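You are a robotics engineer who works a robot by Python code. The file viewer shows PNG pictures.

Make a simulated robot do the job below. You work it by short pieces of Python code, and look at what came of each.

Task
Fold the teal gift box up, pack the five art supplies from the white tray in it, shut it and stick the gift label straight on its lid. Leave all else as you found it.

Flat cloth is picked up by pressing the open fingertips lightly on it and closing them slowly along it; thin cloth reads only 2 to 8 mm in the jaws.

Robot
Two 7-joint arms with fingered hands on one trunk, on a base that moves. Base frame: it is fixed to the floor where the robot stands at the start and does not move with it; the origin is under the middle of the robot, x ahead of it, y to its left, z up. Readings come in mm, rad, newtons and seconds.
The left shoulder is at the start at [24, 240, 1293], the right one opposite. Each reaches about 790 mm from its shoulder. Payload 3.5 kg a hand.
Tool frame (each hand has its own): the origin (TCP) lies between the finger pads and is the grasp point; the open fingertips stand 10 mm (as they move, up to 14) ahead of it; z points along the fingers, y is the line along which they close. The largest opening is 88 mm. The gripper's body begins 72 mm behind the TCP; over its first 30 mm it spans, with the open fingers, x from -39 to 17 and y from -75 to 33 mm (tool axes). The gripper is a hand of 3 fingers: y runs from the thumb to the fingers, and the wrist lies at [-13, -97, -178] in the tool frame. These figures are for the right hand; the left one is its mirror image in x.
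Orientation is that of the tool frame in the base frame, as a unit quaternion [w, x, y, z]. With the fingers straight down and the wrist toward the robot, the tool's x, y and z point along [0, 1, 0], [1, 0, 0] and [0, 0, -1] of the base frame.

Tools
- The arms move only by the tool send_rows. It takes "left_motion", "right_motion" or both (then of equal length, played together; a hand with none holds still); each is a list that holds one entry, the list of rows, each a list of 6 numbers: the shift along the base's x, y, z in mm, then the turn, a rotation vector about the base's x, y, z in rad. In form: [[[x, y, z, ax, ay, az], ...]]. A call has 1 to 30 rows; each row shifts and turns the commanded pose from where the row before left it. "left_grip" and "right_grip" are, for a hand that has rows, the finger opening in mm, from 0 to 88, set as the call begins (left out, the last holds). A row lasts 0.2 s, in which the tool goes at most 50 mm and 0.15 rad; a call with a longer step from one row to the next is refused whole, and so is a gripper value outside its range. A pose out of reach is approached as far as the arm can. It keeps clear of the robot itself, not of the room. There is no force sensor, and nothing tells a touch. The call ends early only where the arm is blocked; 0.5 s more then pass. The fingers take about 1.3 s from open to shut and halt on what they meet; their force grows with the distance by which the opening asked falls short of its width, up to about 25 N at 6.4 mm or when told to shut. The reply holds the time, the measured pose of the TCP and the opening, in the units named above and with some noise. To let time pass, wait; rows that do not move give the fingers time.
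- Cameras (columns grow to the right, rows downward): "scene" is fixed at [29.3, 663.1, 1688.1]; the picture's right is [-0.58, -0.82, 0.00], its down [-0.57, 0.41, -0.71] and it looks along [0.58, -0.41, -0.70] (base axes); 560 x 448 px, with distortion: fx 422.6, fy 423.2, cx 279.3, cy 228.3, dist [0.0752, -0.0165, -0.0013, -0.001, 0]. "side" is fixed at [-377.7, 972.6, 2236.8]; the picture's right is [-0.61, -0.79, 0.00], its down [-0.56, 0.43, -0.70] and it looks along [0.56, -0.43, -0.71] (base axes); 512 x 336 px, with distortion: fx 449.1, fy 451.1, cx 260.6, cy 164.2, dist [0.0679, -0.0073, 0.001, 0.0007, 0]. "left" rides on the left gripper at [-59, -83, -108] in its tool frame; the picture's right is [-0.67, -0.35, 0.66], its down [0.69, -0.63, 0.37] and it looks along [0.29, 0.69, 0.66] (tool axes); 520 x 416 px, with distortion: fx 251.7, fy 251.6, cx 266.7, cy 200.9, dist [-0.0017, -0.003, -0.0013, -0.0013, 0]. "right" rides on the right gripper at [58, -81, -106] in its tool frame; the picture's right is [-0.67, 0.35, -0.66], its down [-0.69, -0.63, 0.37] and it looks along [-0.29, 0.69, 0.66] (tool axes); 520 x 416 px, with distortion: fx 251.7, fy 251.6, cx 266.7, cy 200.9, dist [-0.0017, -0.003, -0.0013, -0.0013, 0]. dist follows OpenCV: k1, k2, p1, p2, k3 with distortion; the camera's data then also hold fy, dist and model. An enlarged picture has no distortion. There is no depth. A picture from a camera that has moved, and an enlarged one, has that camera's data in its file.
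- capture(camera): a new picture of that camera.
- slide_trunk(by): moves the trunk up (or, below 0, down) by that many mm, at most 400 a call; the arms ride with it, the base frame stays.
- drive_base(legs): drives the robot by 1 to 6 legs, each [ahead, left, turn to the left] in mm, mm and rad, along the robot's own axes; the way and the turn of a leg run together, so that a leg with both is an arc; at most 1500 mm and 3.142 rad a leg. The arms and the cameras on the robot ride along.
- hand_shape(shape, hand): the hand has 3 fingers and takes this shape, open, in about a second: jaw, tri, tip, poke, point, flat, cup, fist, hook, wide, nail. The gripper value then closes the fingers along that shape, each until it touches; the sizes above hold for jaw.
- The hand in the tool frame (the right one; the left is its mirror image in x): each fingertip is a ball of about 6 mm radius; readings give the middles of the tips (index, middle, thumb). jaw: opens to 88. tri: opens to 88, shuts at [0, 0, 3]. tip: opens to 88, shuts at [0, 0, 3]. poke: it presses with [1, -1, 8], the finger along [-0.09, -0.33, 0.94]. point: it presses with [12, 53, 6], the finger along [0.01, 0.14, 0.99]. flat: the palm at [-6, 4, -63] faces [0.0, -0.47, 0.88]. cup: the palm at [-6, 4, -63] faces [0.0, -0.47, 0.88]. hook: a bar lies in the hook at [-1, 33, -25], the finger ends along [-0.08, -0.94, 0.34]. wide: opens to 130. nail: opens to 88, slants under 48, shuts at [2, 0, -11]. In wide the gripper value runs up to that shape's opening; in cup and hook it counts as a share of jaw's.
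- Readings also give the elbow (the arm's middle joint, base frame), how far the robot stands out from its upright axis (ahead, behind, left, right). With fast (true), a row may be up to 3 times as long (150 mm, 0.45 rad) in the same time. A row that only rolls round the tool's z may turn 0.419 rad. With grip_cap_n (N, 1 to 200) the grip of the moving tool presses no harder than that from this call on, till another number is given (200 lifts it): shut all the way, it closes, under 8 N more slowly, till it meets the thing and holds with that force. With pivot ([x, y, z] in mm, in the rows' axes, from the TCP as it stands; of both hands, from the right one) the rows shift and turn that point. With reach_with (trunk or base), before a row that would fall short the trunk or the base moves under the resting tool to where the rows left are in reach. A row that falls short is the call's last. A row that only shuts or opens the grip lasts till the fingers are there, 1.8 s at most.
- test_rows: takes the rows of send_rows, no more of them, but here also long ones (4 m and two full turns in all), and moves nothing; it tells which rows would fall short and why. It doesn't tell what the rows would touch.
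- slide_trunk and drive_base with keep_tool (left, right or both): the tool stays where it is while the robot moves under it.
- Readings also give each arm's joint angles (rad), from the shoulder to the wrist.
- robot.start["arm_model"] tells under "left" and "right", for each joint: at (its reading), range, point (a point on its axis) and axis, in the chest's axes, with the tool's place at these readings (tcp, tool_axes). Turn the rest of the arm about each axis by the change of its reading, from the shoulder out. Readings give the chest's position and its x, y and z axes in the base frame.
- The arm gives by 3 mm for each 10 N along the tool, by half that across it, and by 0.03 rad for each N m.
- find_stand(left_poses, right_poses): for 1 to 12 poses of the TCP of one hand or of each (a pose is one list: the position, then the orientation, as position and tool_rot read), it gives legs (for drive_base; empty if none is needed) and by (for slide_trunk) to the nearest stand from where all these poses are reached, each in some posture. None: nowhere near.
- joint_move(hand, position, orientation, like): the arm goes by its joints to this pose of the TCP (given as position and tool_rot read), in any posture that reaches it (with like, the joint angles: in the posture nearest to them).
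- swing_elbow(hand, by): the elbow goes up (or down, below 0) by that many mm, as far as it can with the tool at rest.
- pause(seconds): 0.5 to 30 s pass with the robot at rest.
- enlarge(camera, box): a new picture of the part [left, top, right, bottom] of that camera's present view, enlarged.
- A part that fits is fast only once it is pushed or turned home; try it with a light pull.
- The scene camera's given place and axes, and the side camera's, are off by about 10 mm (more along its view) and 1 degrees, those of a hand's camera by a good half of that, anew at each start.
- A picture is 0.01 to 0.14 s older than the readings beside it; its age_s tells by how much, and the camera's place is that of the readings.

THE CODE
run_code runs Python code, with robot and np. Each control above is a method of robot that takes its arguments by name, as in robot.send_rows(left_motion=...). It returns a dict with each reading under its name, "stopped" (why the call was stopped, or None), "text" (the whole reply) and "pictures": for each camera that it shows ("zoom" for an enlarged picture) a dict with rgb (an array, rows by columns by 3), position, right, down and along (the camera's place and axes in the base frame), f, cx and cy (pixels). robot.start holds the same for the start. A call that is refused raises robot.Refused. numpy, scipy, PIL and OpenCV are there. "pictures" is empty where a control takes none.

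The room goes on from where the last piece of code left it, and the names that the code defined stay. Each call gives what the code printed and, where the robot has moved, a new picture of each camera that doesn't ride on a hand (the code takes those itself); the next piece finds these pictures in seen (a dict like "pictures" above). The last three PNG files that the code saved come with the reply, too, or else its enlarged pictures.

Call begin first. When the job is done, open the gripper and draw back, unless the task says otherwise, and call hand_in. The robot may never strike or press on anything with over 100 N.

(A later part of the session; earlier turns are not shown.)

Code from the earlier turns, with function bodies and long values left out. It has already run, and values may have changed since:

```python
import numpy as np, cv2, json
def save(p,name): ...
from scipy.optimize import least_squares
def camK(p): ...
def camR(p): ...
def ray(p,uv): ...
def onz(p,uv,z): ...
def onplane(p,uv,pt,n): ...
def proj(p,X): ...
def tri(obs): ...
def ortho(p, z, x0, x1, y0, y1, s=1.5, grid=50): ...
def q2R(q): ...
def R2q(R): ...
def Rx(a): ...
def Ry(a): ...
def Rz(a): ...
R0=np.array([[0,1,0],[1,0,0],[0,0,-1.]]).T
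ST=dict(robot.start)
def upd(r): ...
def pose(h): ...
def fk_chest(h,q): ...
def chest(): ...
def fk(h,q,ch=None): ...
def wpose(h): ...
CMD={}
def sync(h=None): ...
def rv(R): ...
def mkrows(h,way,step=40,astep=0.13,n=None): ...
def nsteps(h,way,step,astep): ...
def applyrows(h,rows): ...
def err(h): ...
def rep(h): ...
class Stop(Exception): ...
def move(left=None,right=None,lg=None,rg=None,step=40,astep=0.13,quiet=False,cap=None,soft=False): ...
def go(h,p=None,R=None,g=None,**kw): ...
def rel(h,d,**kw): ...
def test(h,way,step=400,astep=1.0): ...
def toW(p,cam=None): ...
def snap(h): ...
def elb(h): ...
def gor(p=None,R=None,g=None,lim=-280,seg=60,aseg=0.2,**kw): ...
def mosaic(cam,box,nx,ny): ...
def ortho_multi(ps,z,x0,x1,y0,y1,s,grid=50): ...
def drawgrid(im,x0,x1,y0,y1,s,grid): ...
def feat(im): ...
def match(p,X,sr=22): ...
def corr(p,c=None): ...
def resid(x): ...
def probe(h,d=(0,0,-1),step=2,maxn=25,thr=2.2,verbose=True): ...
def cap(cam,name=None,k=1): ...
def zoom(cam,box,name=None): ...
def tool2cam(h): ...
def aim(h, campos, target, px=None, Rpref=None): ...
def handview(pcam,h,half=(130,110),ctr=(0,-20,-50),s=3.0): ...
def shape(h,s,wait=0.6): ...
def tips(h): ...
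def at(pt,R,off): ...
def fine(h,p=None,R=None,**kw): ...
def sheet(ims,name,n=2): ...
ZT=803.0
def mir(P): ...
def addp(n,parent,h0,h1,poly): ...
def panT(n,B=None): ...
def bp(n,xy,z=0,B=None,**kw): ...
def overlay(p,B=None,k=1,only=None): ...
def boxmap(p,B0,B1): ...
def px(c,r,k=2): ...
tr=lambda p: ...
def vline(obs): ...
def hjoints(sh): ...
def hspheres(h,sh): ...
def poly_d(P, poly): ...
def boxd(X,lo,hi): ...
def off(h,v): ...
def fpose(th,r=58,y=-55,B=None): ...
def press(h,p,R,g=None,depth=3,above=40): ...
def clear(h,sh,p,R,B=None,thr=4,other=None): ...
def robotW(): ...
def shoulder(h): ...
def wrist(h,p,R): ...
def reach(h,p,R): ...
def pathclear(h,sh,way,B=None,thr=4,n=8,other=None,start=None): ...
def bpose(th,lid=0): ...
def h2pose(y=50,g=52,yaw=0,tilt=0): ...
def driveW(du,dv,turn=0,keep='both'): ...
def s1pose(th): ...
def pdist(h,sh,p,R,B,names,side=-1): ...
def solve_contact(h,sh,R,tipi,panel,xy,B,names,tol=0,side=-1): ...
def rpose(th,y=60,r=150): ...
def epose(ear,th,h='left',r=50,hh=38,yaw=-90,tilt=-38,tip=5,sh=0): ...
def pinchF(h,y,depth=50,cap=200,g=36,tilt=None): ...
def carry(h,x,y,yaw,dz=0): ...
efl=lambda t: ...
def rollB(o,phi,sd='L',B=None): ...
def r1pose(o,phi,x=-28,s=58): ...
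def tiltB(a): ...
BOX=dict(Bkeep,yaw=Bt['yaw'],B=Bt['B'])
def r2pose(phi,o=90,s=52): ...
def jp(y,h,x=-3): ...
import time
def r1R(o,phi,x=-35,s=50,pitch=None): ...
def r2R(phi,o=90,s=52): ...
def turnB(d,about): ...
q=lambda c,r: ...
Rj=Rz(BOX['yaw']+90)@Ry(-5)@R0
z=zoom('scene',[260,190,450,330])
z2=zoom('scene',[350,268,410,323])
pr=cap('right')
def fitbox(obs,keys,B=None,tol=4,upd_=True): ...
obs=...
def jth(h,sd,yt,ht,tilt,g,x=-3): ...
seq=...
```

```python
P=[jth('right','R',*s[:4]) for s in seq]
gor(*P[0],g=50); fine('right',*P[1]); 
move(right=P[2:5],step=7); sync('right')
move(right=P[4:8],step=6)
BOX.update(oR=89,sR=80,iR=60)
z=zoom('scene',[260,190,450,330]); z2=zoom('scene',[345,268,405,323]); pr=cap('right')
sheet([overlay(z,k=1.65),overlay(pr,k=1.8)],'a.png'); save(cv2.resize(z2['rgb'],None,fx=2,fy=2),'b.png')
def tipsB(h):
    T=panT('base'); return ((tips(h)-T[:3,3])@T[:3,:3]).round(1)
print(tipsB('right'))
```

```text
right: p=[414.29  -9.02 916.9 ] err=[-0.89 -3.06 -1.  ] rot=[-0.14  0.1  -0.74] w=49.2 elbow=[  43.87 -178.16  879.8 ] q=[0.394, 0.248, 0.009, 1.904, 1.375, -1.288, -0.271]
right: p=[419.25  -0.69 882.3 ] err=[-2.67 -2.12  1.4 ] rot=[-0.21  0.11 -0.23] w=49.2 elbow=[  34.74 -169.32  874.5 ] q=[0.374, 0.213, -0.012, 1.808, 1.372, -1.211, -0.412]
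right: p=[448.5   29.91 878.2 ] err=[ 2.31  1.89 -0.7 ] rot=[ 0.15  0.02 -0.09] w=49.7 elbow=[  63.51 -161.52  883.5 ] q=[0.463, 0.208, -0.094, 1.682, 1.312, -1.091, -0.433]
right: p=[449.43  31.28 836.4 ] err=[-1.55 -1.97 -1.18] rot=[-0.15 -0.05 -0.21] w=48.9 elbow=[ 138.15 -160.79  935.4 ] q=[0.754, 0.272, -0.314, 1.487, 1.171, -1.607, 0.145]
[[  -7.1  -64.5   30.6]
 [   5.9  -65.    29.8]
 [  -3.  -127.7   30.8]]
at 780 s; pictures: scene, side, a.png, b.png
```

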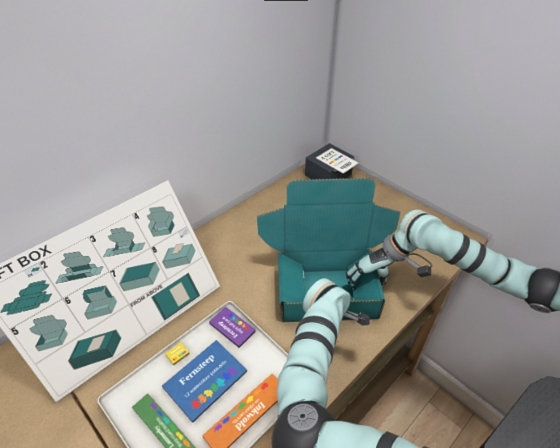

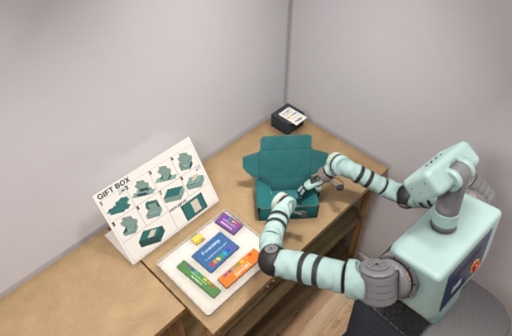

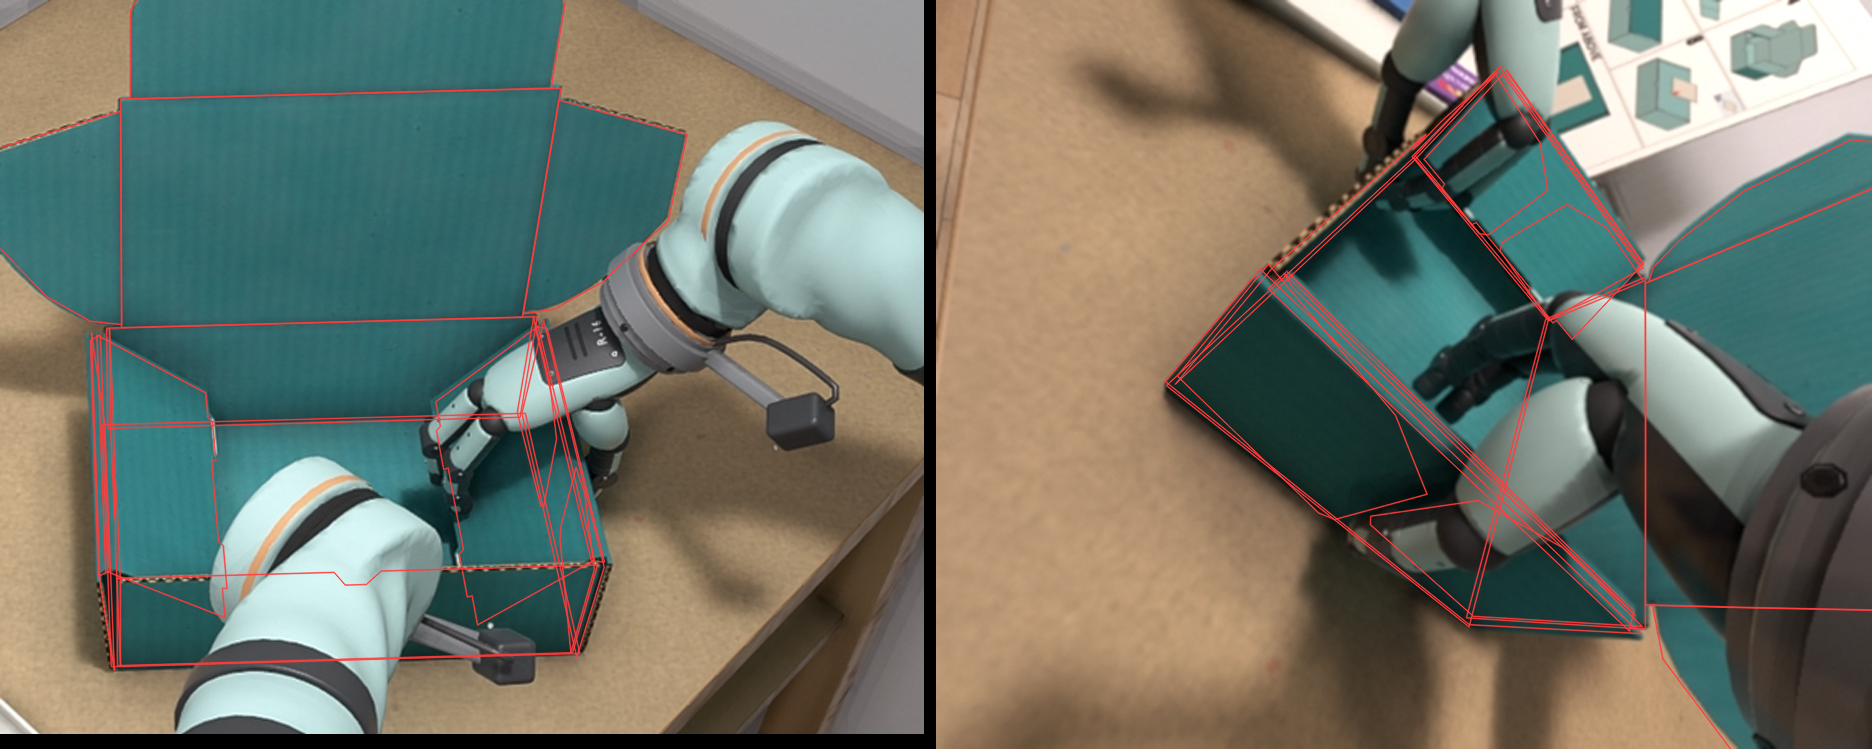

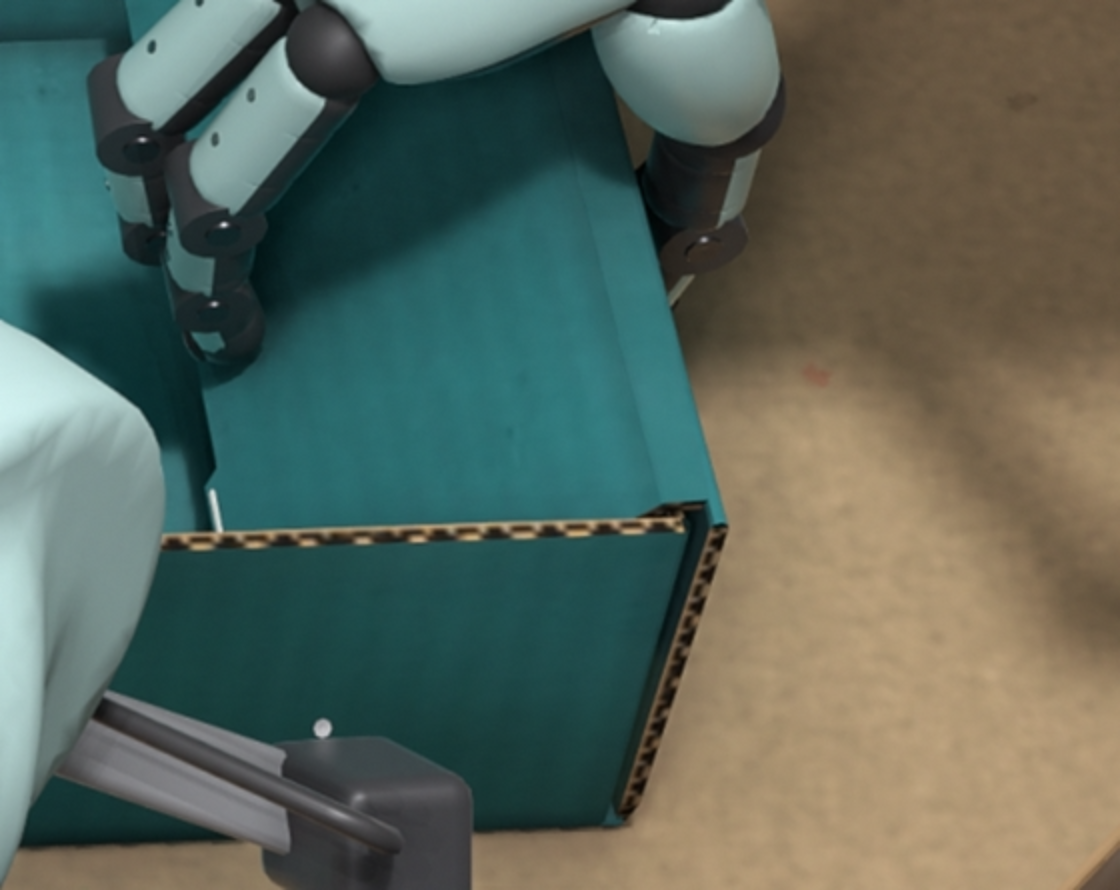

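```python
ims=[]
sync('right')
for yt,ht,g in((124.5,25,38),(124.5,20,26),(124.5,18,18),(124.5,17,12),(124.5,17,7)):
    p,R=jth('right','R',yt,ht,0,g); go('right',p,R,g=g,step=3,quiet=True); upd(robot.pause(seconds=0.5))
    print(g,ST['right_gripper_width'],tipsB('right').tolist())
    z2=zoom('scene',[345,268,405,323]); ims.append(z2['rgb'])
sheet(ims,'a.png',n=3)
```

```text
38 32.8 [[-8.2, -75.8, 25.6], [6.3, -77.0, 25.6], [-3.1, -121.0, 28.0]]
26 26.1 [[-9.9, -86.5, 22.9], [5.4, -85.4, 23.4], [-5.3, -122.9, 24.3]]
18 21.4 [[-8.5, -93.7, 21.9], [6.0, -92.0, 21.7], [-3.8, -123.5, 23.2]]
12 12.7 [[-9.6, -103.8, 19.9], [4.0, -103.0, 20.2], [-4.3, -121.5, 21.2]]
7 11.0 [[-12.4, -106.4, 19.2], [2.8, -105.7, 20.6], [-7.9, -121.4, 20.9]]
at 788 s; pictures: scene, side, a.png
```

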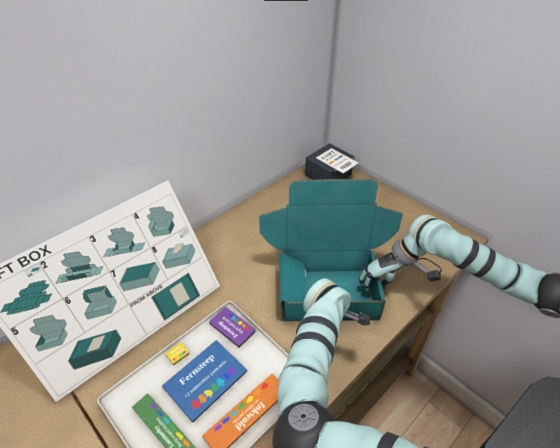

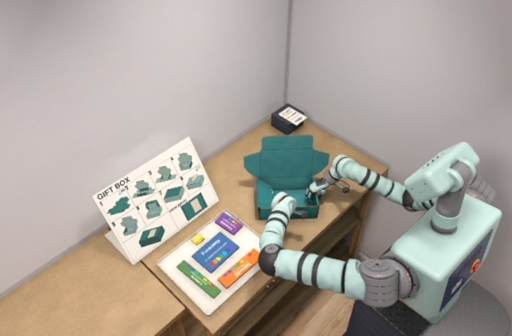

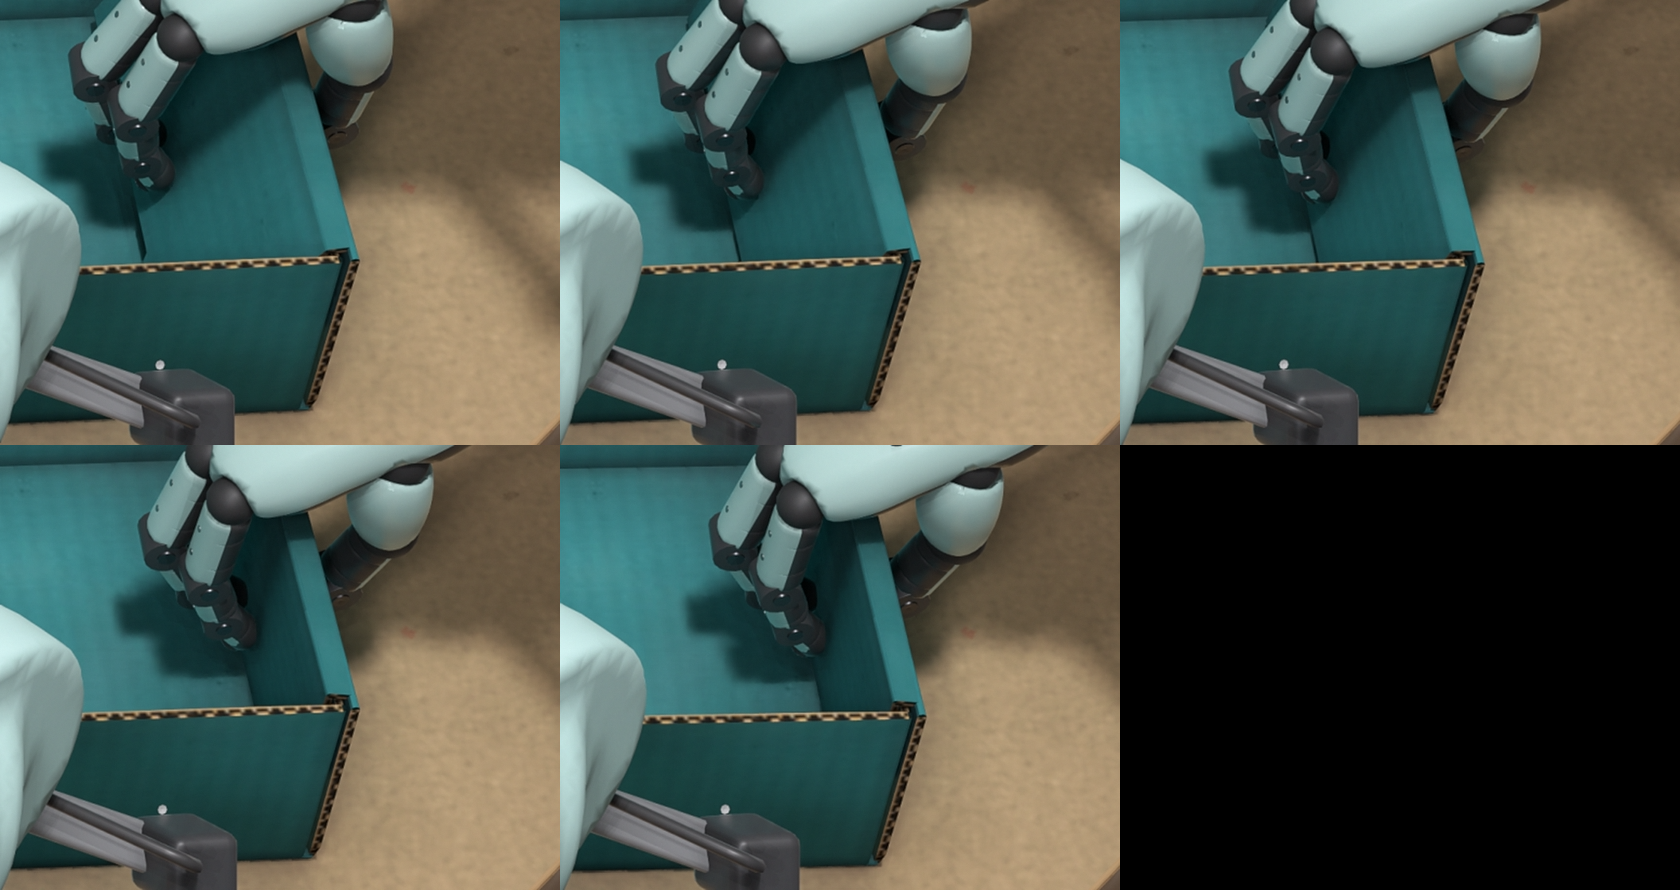

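```python
BOX.update(oR=90,sR=75,iR=105)
ps=cap('scene'); uv=proj(ps,bp('base',(40,-108))); print(uv)
z2=zoom('scene',[uv[0]-30,uv[1]-30,uv[0]+30,uv[1]+25]); pl=cap('left'); uv=proj(pl,bp('base',(40,-108))); print(uv)
z3=zoom('left',[uv[0]-45,max(0,uv[1]-40),uv[0]+45,max(0,uv[1]-40)+72])
save(cv2.resize(z2['rgb'],None,fx=2,fy=2),'a.png'); save(cv2.resize(z3['rgb'],None,fx=2,fy=2),'b.png'); print(ST['right_gripper_width'])
```

```text
[366.8  280.16]
[323.52  66.36]
11.0
at 788 s; pictures: a.png, b.png
```

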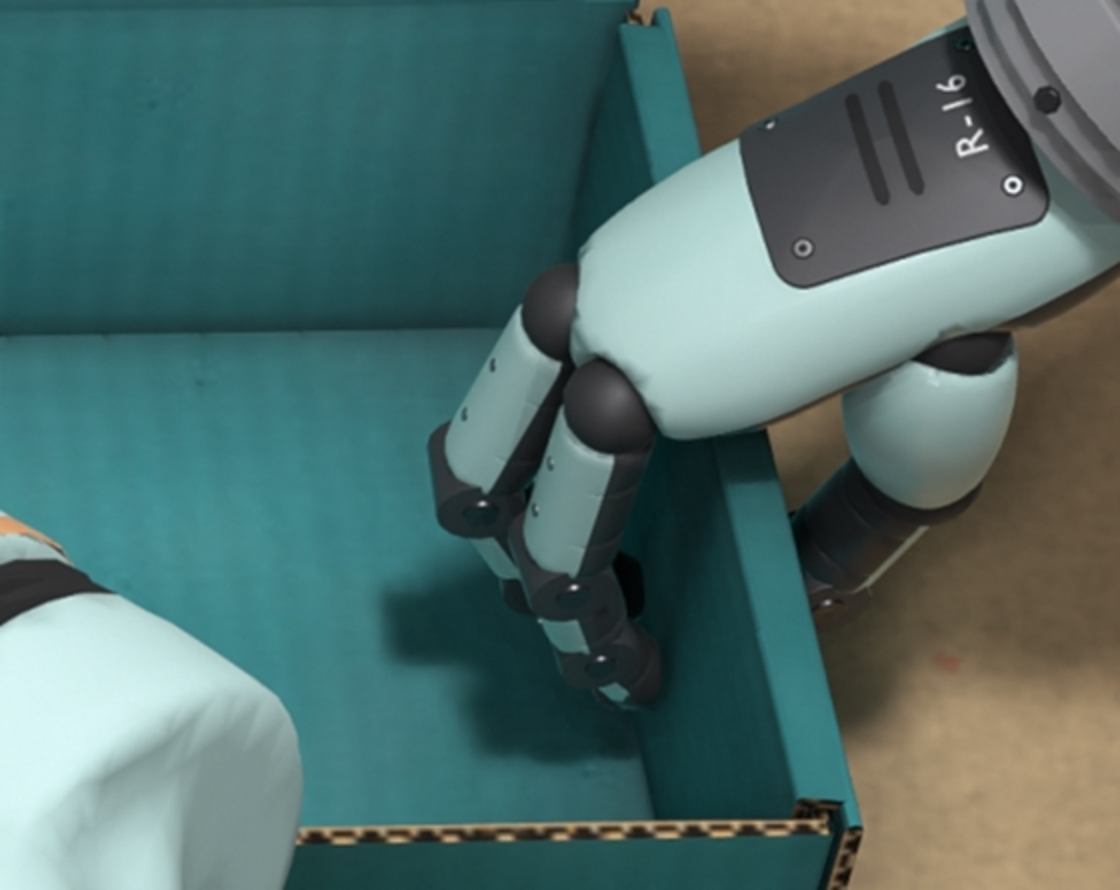

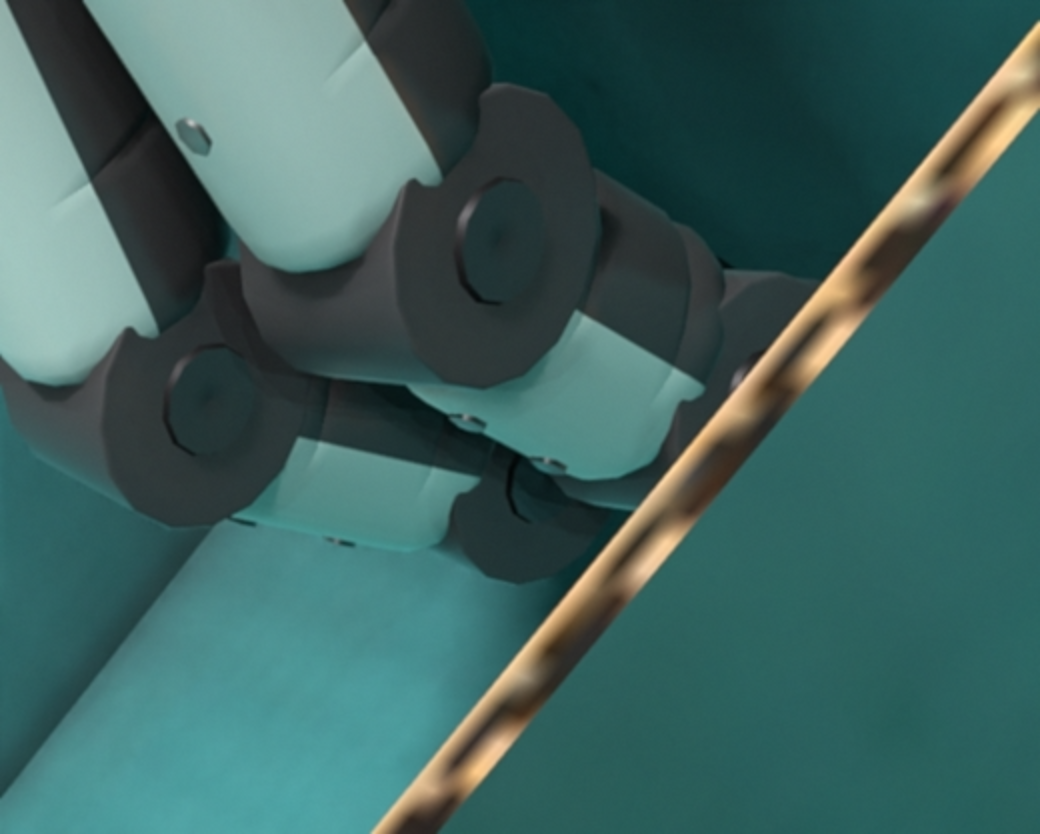

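```python
go('right',g=2,quiet=True); print(ST['right_gripper_width'],tipsB('right').tolist())
rel('right',[0,0,-4],step=2); print(ST['right_gripper_width'],tipsB('right').tolist())
za=zoom('scene',[345,268,405,323])
go('right',g=30,quiet=True); rel('right',[0,0,85],step=20)
zb=zoom('scene',[345,268,405,323])
sheet([cv2.resize(za['rgb'],None,fx=1.6,fy=1.6),cv2.resize(zb['rgb'],None,fx=1.6,fy=1.6)],'a.png')
z3=zoom('left',[280,25,370,97]); save(cv2.resize(z3['rgb'],None,fx=2,fy=2),'b.png')
```

```text
10.0 [[-13.7, -106.5, 19.8], [3.3, -105.6, 20.7], [-7.4, -121.3, 21.0]]
right: p=[432.32  16.58 825.  ] err=[-1.58  1.59  7.  ] rot=[ 0.36 -0.3   0.41] w=10.0 elbow=[ 118.71 -176.14  924.1 ] q=[0.679, 0.302, -0.309, 1.548, 1.182, -1.585, 0.113]
10.0 [[-10.9, -108.1, 18.2], [3.8, -108.0, 21.7], [-6.7, -123.2, 20.6]]
right: p=[434.74  17.2  903.2 ] err=[0.85 2.22 0.2 ] rot=[-0.    0.    0.27] w=30.3 elbow=[ 147.76 -184.49  951.4 ] q=[0.794, 0.353, -0.281, 1.662, 1.344, -1.82, 0.337]
at 792 s; pictures: scene, side, a.png, b.png
```

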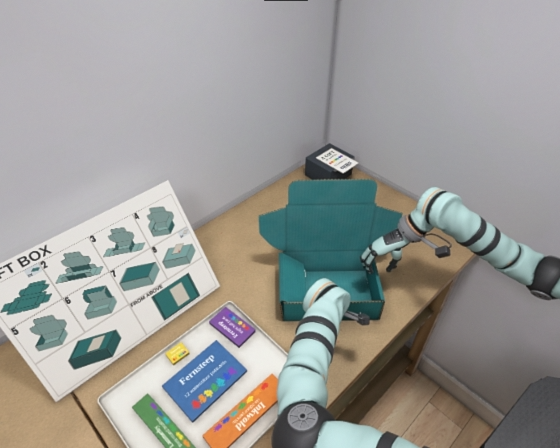

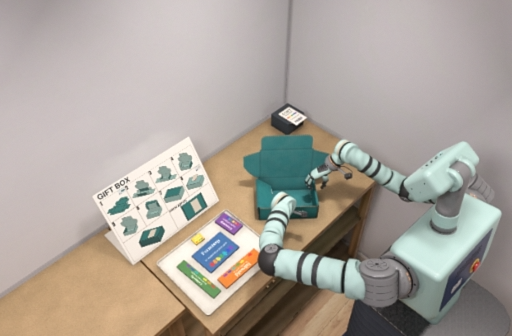

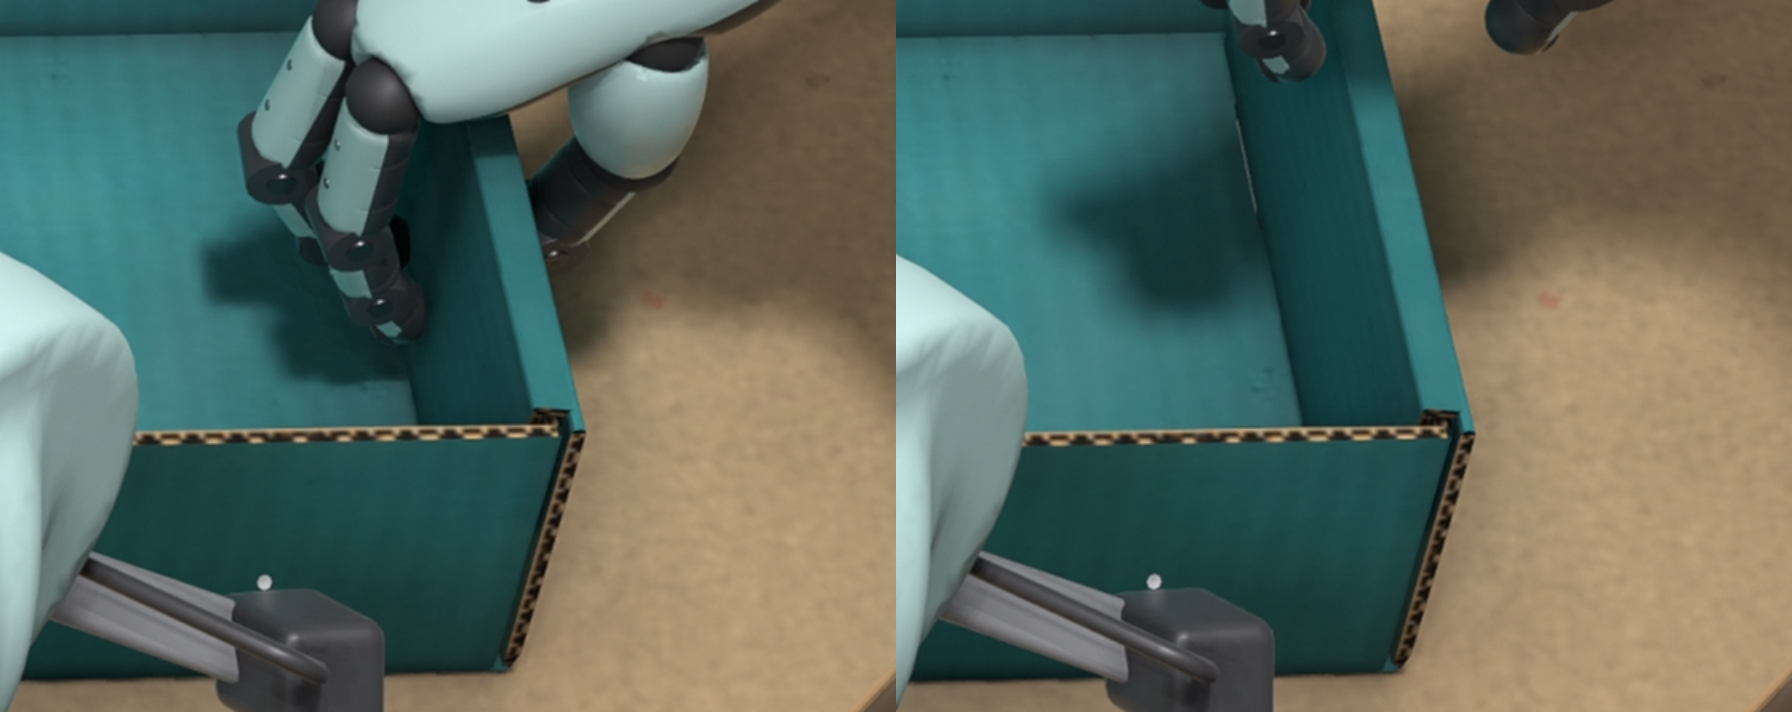

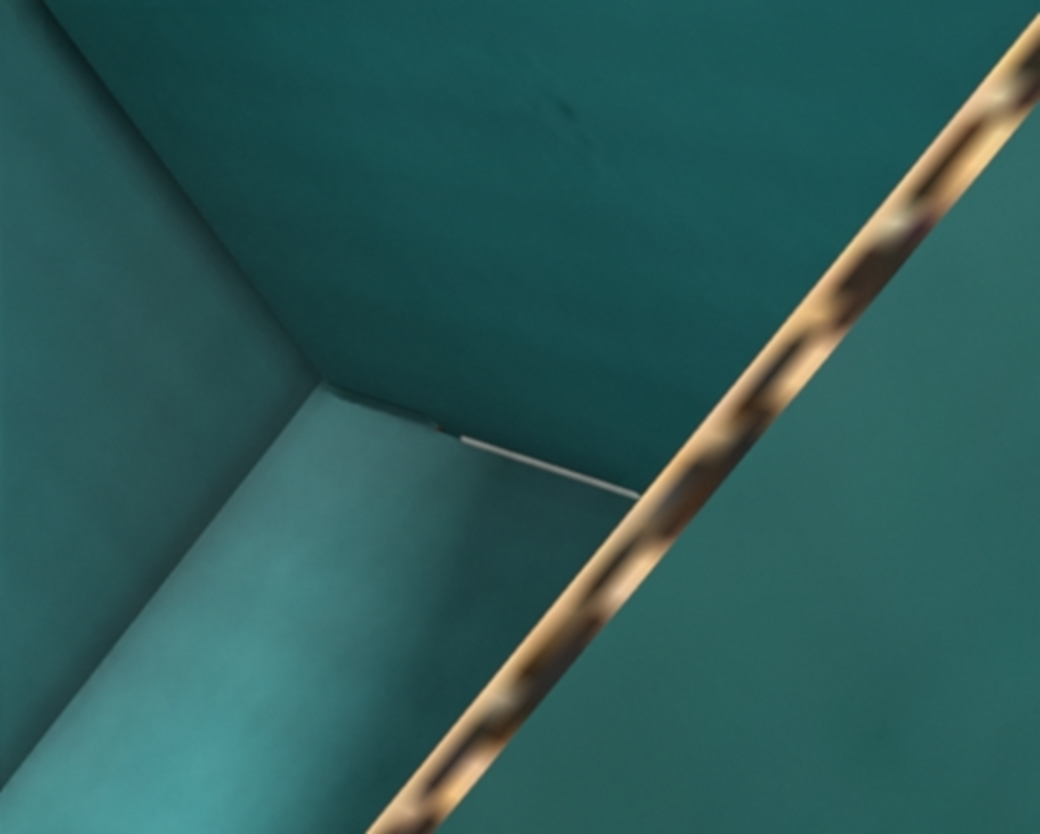

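```python
def tabview(): return cv2.resize(zoom('left',[300,48,345,84])['rgb'],None,fx=1,fy=1)
ims=[tabview()]
Rj=Rz(BOX['yaw']+90)@R0
J=hjoints(0); fm=(J[5]+J[8])/2
# wall position from the fingertips at the squeeze: centre y=-114.5
pt=at(bp('base',(-3,-112.0))+[0,0,75+6],Rj,fm)
fine('right',pt+[0,0,10],Rj,g=0); print(tipsB('right').tolist())
for i in range(8):
    rel('right',[0,0,-3],quiet=True); e=err('right')[0]; print(e.round(1),tipsB('right').tolist())
    if e[2]>7: break
ims.append(tabview()); zb=zoom('scene',[345,250,405,310]); ims.append(zb['rgb'])
rel('right',[0,0,30],step=10); upd(robot.pause(seconds=1)); ims.append(tabview())
sheet(ims,'a.png',n=2)
```

```text
right: p=[435.66  21.72 895.1 ] err=[ 1.37  3.03 -1.4 ] rot=[-0.05  0.15  0.27] w=19.2 elbow=[ 151.47 -183.45  948.9 ] q=[0.789, 0.342, -0.288, 1.651, 1.325, -1.803, 0.325]
[[-10.0, -116.6, 94.7], [2.9, -115.6, 95.7], [-5.4, -115.7, 96.4]]
[-1.1 -1.9  1.8] [[-10.3, -119.4, 89.9], [3.5, -116.9, 91.4], [-3.4, -116.8, 92.7]]
[-0.5 -3.1  3.4] [[-9.8, -120.2, 89.2], [6.9, -117.3, 88.9], [-1.9, -116.1, 91.0]]
[-0.7 -2.   0.8] [[-10.7, -119.6, 83.6], [4.6, -116.1, 83.3], [-4.2, -113.8, 85.3]]
[-0.2 -3.3  2.8] [[-9.0, -121.3, 83.4], [4.9, -115.9, 82.4], [-1.9, -115.4, 83.5]]
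[-0.  -1.9  4.1] [[-9.7, -120.1, 81.7], [4.1, -114.8, 80.7], [-2.7, -114.2, 81.8]]
[-0.1 -1.8  6.8] [[-9.9, -120.1, 81.4], [3.9, -114.7, 80.4], [-2.9, -114.2, 81.5]]
[-1.2 -2.4 10.1] [[-9.7, -120.2, 81.7], [3.5, -118.5, 80.4], [-3.7, -116.6, 81.8]]
right: p=[433.68  13.02 908.8 ] err=[-0.62 -5.67  3.3 ] rot=[ 0.1  -0.05 -0.21] w=0.2 elbow=[ 151.75 -187.45  951.2 ] q=[0.798, 0.354, -0.272, 1.677, 1.358, -1.847, 0.363]
at 802 s; pictures: scene, side, a.png
```

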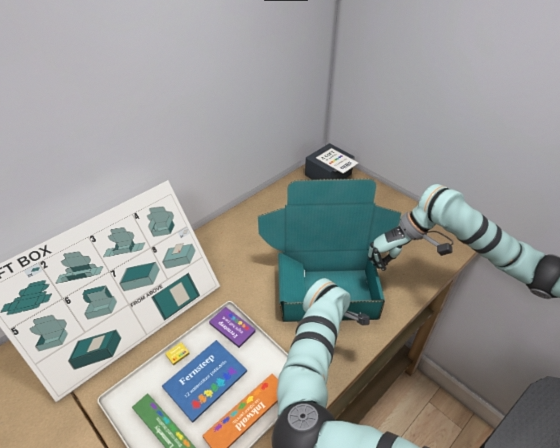

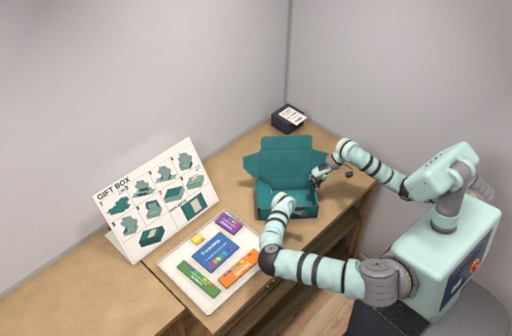

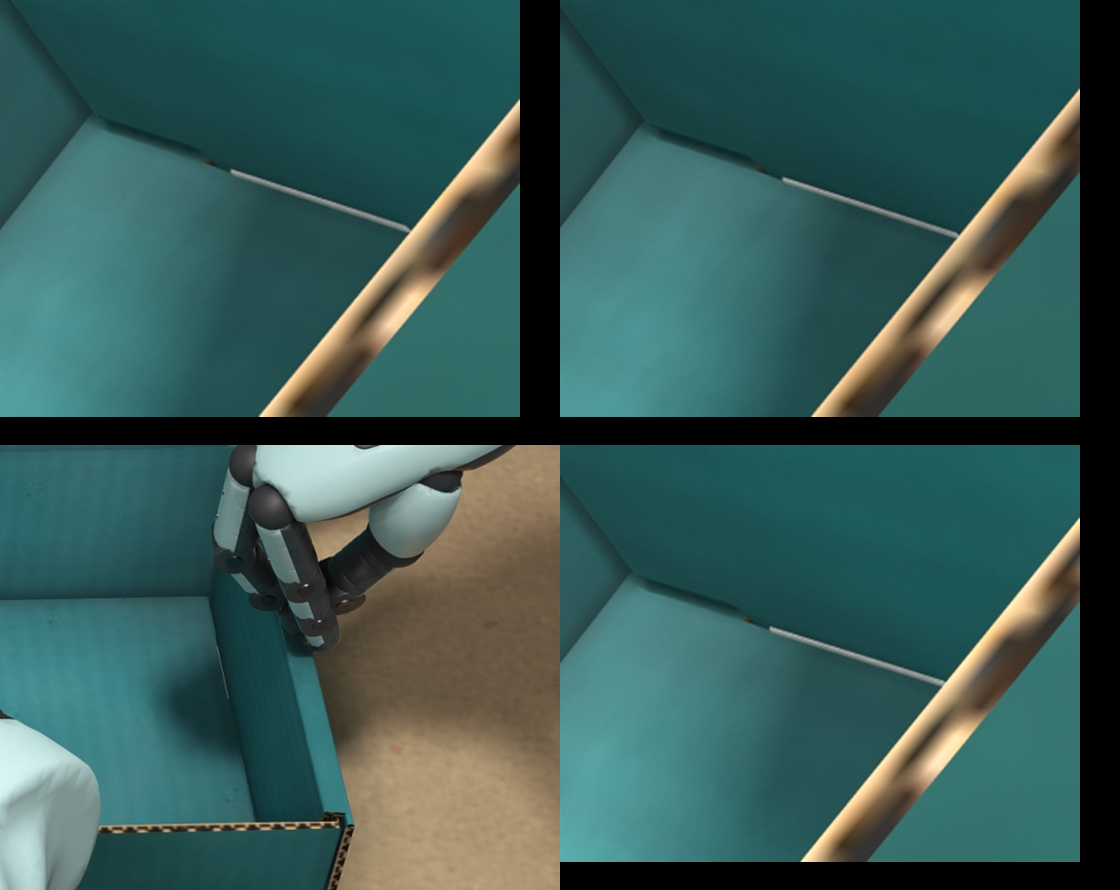

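```python
ims=[tabview()]
pt=bp('base',(-3,-108.0))+[0,0,75+9]
fine('right',pt+[0,0,10],Rj); print(tipsB('right').tolist())
tb=tipsB('right'); d=-108.5-tb[:,1].mean(); rel('right',Rz(BOX['yaw'])@np.array([0,d,0]),quiet=True); print(d,tipsB('right').tolist())
for i in range(9):
    rel('right',[0,0,-2.5],quiet=True); e=err('right')[0]; print(e.round(1),tipsB('right').tolist())
    if e[2]>7: break
ims.append(tabview()); zb=zoom('scene',[345,250,405,310]); ims.append(zb['rgb'])
rel('right',[0,0,30],step=10); upd(robot.pause(seconds=1)); ims.append(tabview())
sheet(ims,'a.png',n=2)
```

```text
right: p=[439.48  18.98 900.8 ] err=[-1.38 -3.19  3.8 ] rot=[-0.    0.   -0.21] w=0.2 elbow=[ 152.36 -178.43  950.9 ] q=[0.803, 0.339, -0.278, 1.632, 1.326, -1.808, 0.325]
[[-6.8, -112.9, 93.2], [5.7, -108.8, 91.9], [-2.8, -101.4, 95.1]]
-0.7999999999999972 [[-5.9, -112.8, 92.2], [6.6, -108.7, 90.9], [-1.9, -101.3, 94.1]]
[ 0.7 -0.4 -0.1] [[-6.6, -113.6, 91.6], [5.9, -109.5, 90.3], [-2.6, -102.1, 93.5]]
[ 2.5  0.  -0.7] [[-5.5, -112.1, 88.5], [6.9, -108.0, 87.2], [-1.6, -100.6, 90.4]]
[ 0.9  0.2 -0.8] [[-6.8, -113.1, 85.9], [5.7, -108.9, 84.6], [-2.9, -101.6, 87.8]]
[0.2 0.6 0.6] [[-6.6, -112.8, 83.9], [6.0, -109.4, 82.4], [-2.1, -100.7, 86.9]]
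[0.3 1.5 0.9] [[-7.8, -113.1, 82.0], [5.2, -110.3, 82.8], [-1.9, -98.1, 84.8]]
[0.3 1.5 3. ] [[-7.5, -114.1, 81.9], [5.4, -111.2, 82.8], [-1.9, -98.1, 84.4]]
[0.3 2.8 4.5] [[-8.7, -113.5, 82.4], [4.5, -110.2, 81.8], [-2.8, -97.1, 83.4]]
[1.7 2.9 6.6] [[-8.0, -113.0, 81.7], [5.4, -110.9, 82.0], [-1.6, -96.2, 83.7]]
[1.6 2.9 8.8] [[-8.1, -113.1, 81.4], [5.3, -110.9, 81.7], [-1.7, -96.3, 83.4]]
right: p=[438.79  22.94 903.6 ] err=[-1.53  1.36 -0.9 ] rot=[0.05 0.1  0.3 ] w=0.2 elbow=[ 155.31 -174.54  951.7 ] q=[0.815, 0.33, -0.274, 1.632, 1.333, -1.827, 0.332]
at 811 s; pictures: scene, side, a.png
```

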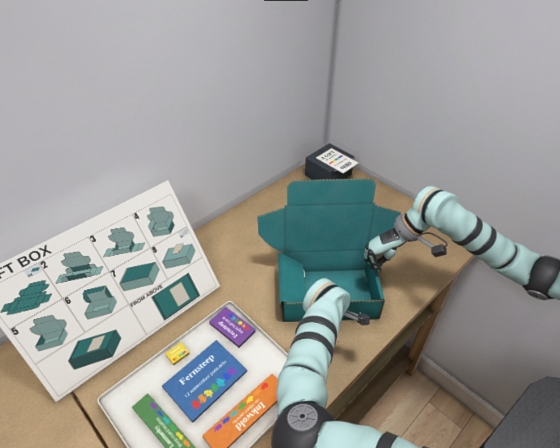

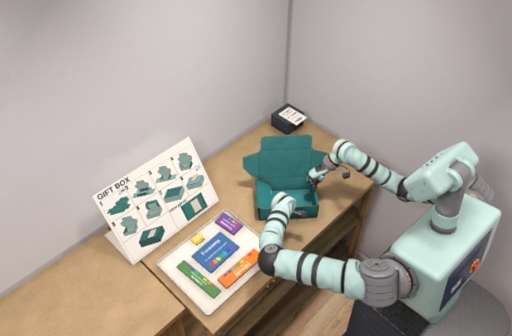

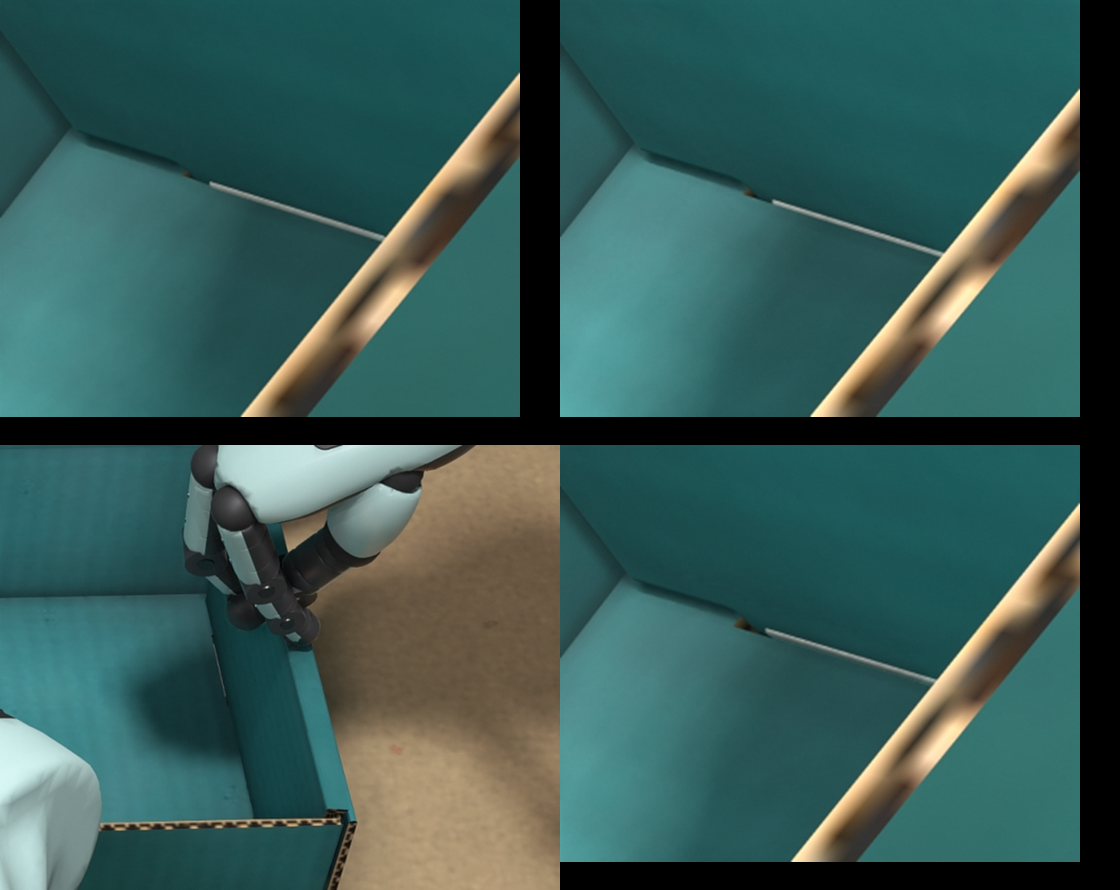

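```python
rel('right',[0,0,40],g=10,quiet=True)
ims=[tabview()]
t0=time.time()
for i in range(3):
    upd(robot.pause(seconds=30)); ims.append(tabview())
print(time.time()-t0)
sheet(ims,'a.png',n=2)
```

```text
149.77345967292786
at 902 s; pictures: scene, side, a.png
```

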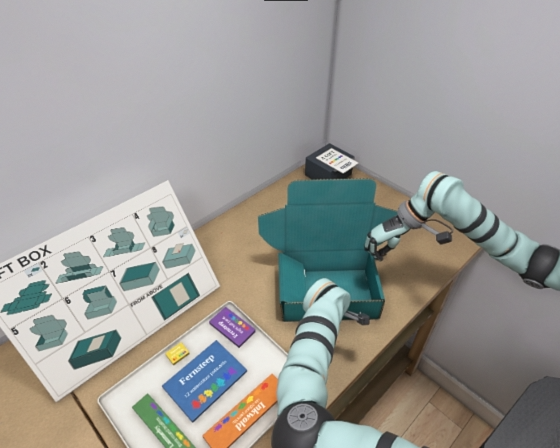

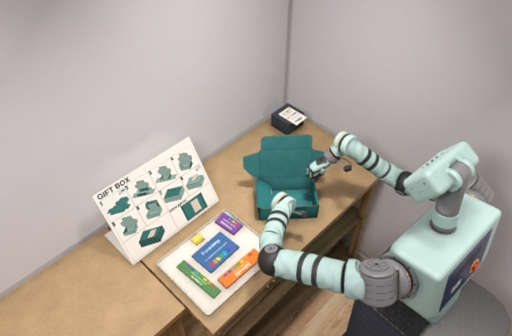

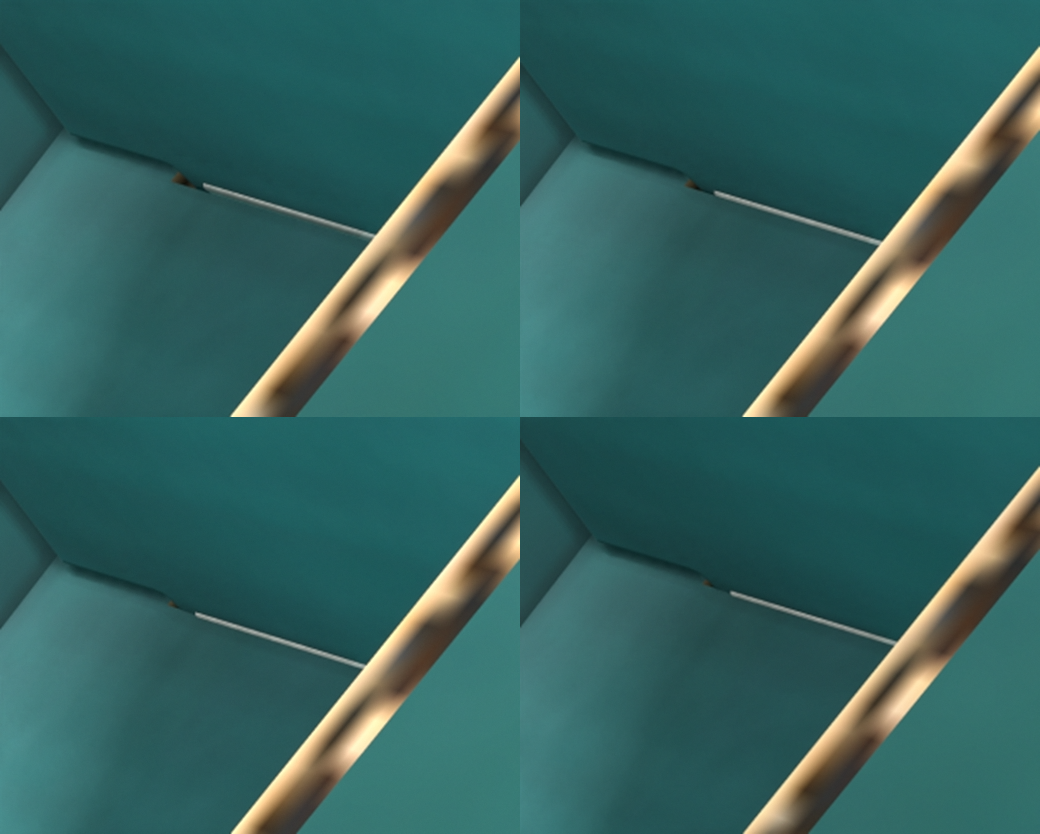

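```python
BOX.update(oR=90,sR=90,iR=90,eFR=90,eBR=90)
gor([400,-40,960]); gor([340,-130,950],Rz(20)@Ry(-12)@R0)
z=zoom('scene',[260,190,450,330]); save(overlay(z,k=2),'b.png')
sync('left'); print(np.degrees(rv(CMD['left'][1]@R0.T)))
carry('left',490,85,-20,dz=2)
carry('left',460,70,2)
pl=cap('left'); pr=cap('right')
sheet([overlay(pl,k=1.8),overlay(pr,k=1.8)],'a.png'); 
z=zoom('scene',[270,150,460,340]); save(overlay(z,k=2),'c.png')
```

```text
right: p=[399.76 -37.5  961.  ] err=[-0.24  2.5   1.  ] rot=[ 0.16 -0.2   0.3 ] w=4.9 elbow=[ 138.85 -235.01  965.9 ] q=[0.778, 0.525, -0.188, 1.874, 1.627, -2.023, 0.522]
right: p=[ 340.78 -129.2   948.3 ] err=[ 0.78  0.8  -1.7 ] rot=[-0.12  0.24  0.14] w=4.9 elbow=[  21.34 -263.48  911.2 ] q=[0.342, 0.546, 0.079, 2.29, 1.295, -1.866, 0.688]
[ -0.18  -0.15 -47.3 ]
left: p=[421.52 123.58 834.6 ] err=[ 0.27 -1.81  0.9 ] rot=[ 0.39 -0.   -0.35] w=0.0 elbow=[ 251.27  447.3  1073.1 ] q=[1.262, 0.644, -1.34, 1.696, 1.002, -1.246, 1.482]
left: p=[381.34  79.53 836.8 ] err=[ 0.21 -2.17  3.1 ] rot=[ 0.33 -0.07 -0.5 ] w=0.0 elbow=[ 258.66  382.14 1050.6 ] q=[1.265, 0.421, -1.337, 1.696, 1.073, -1.778, 2.131]
at 910 s; pictures: scene, side, b.png, a.png, c.png
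```

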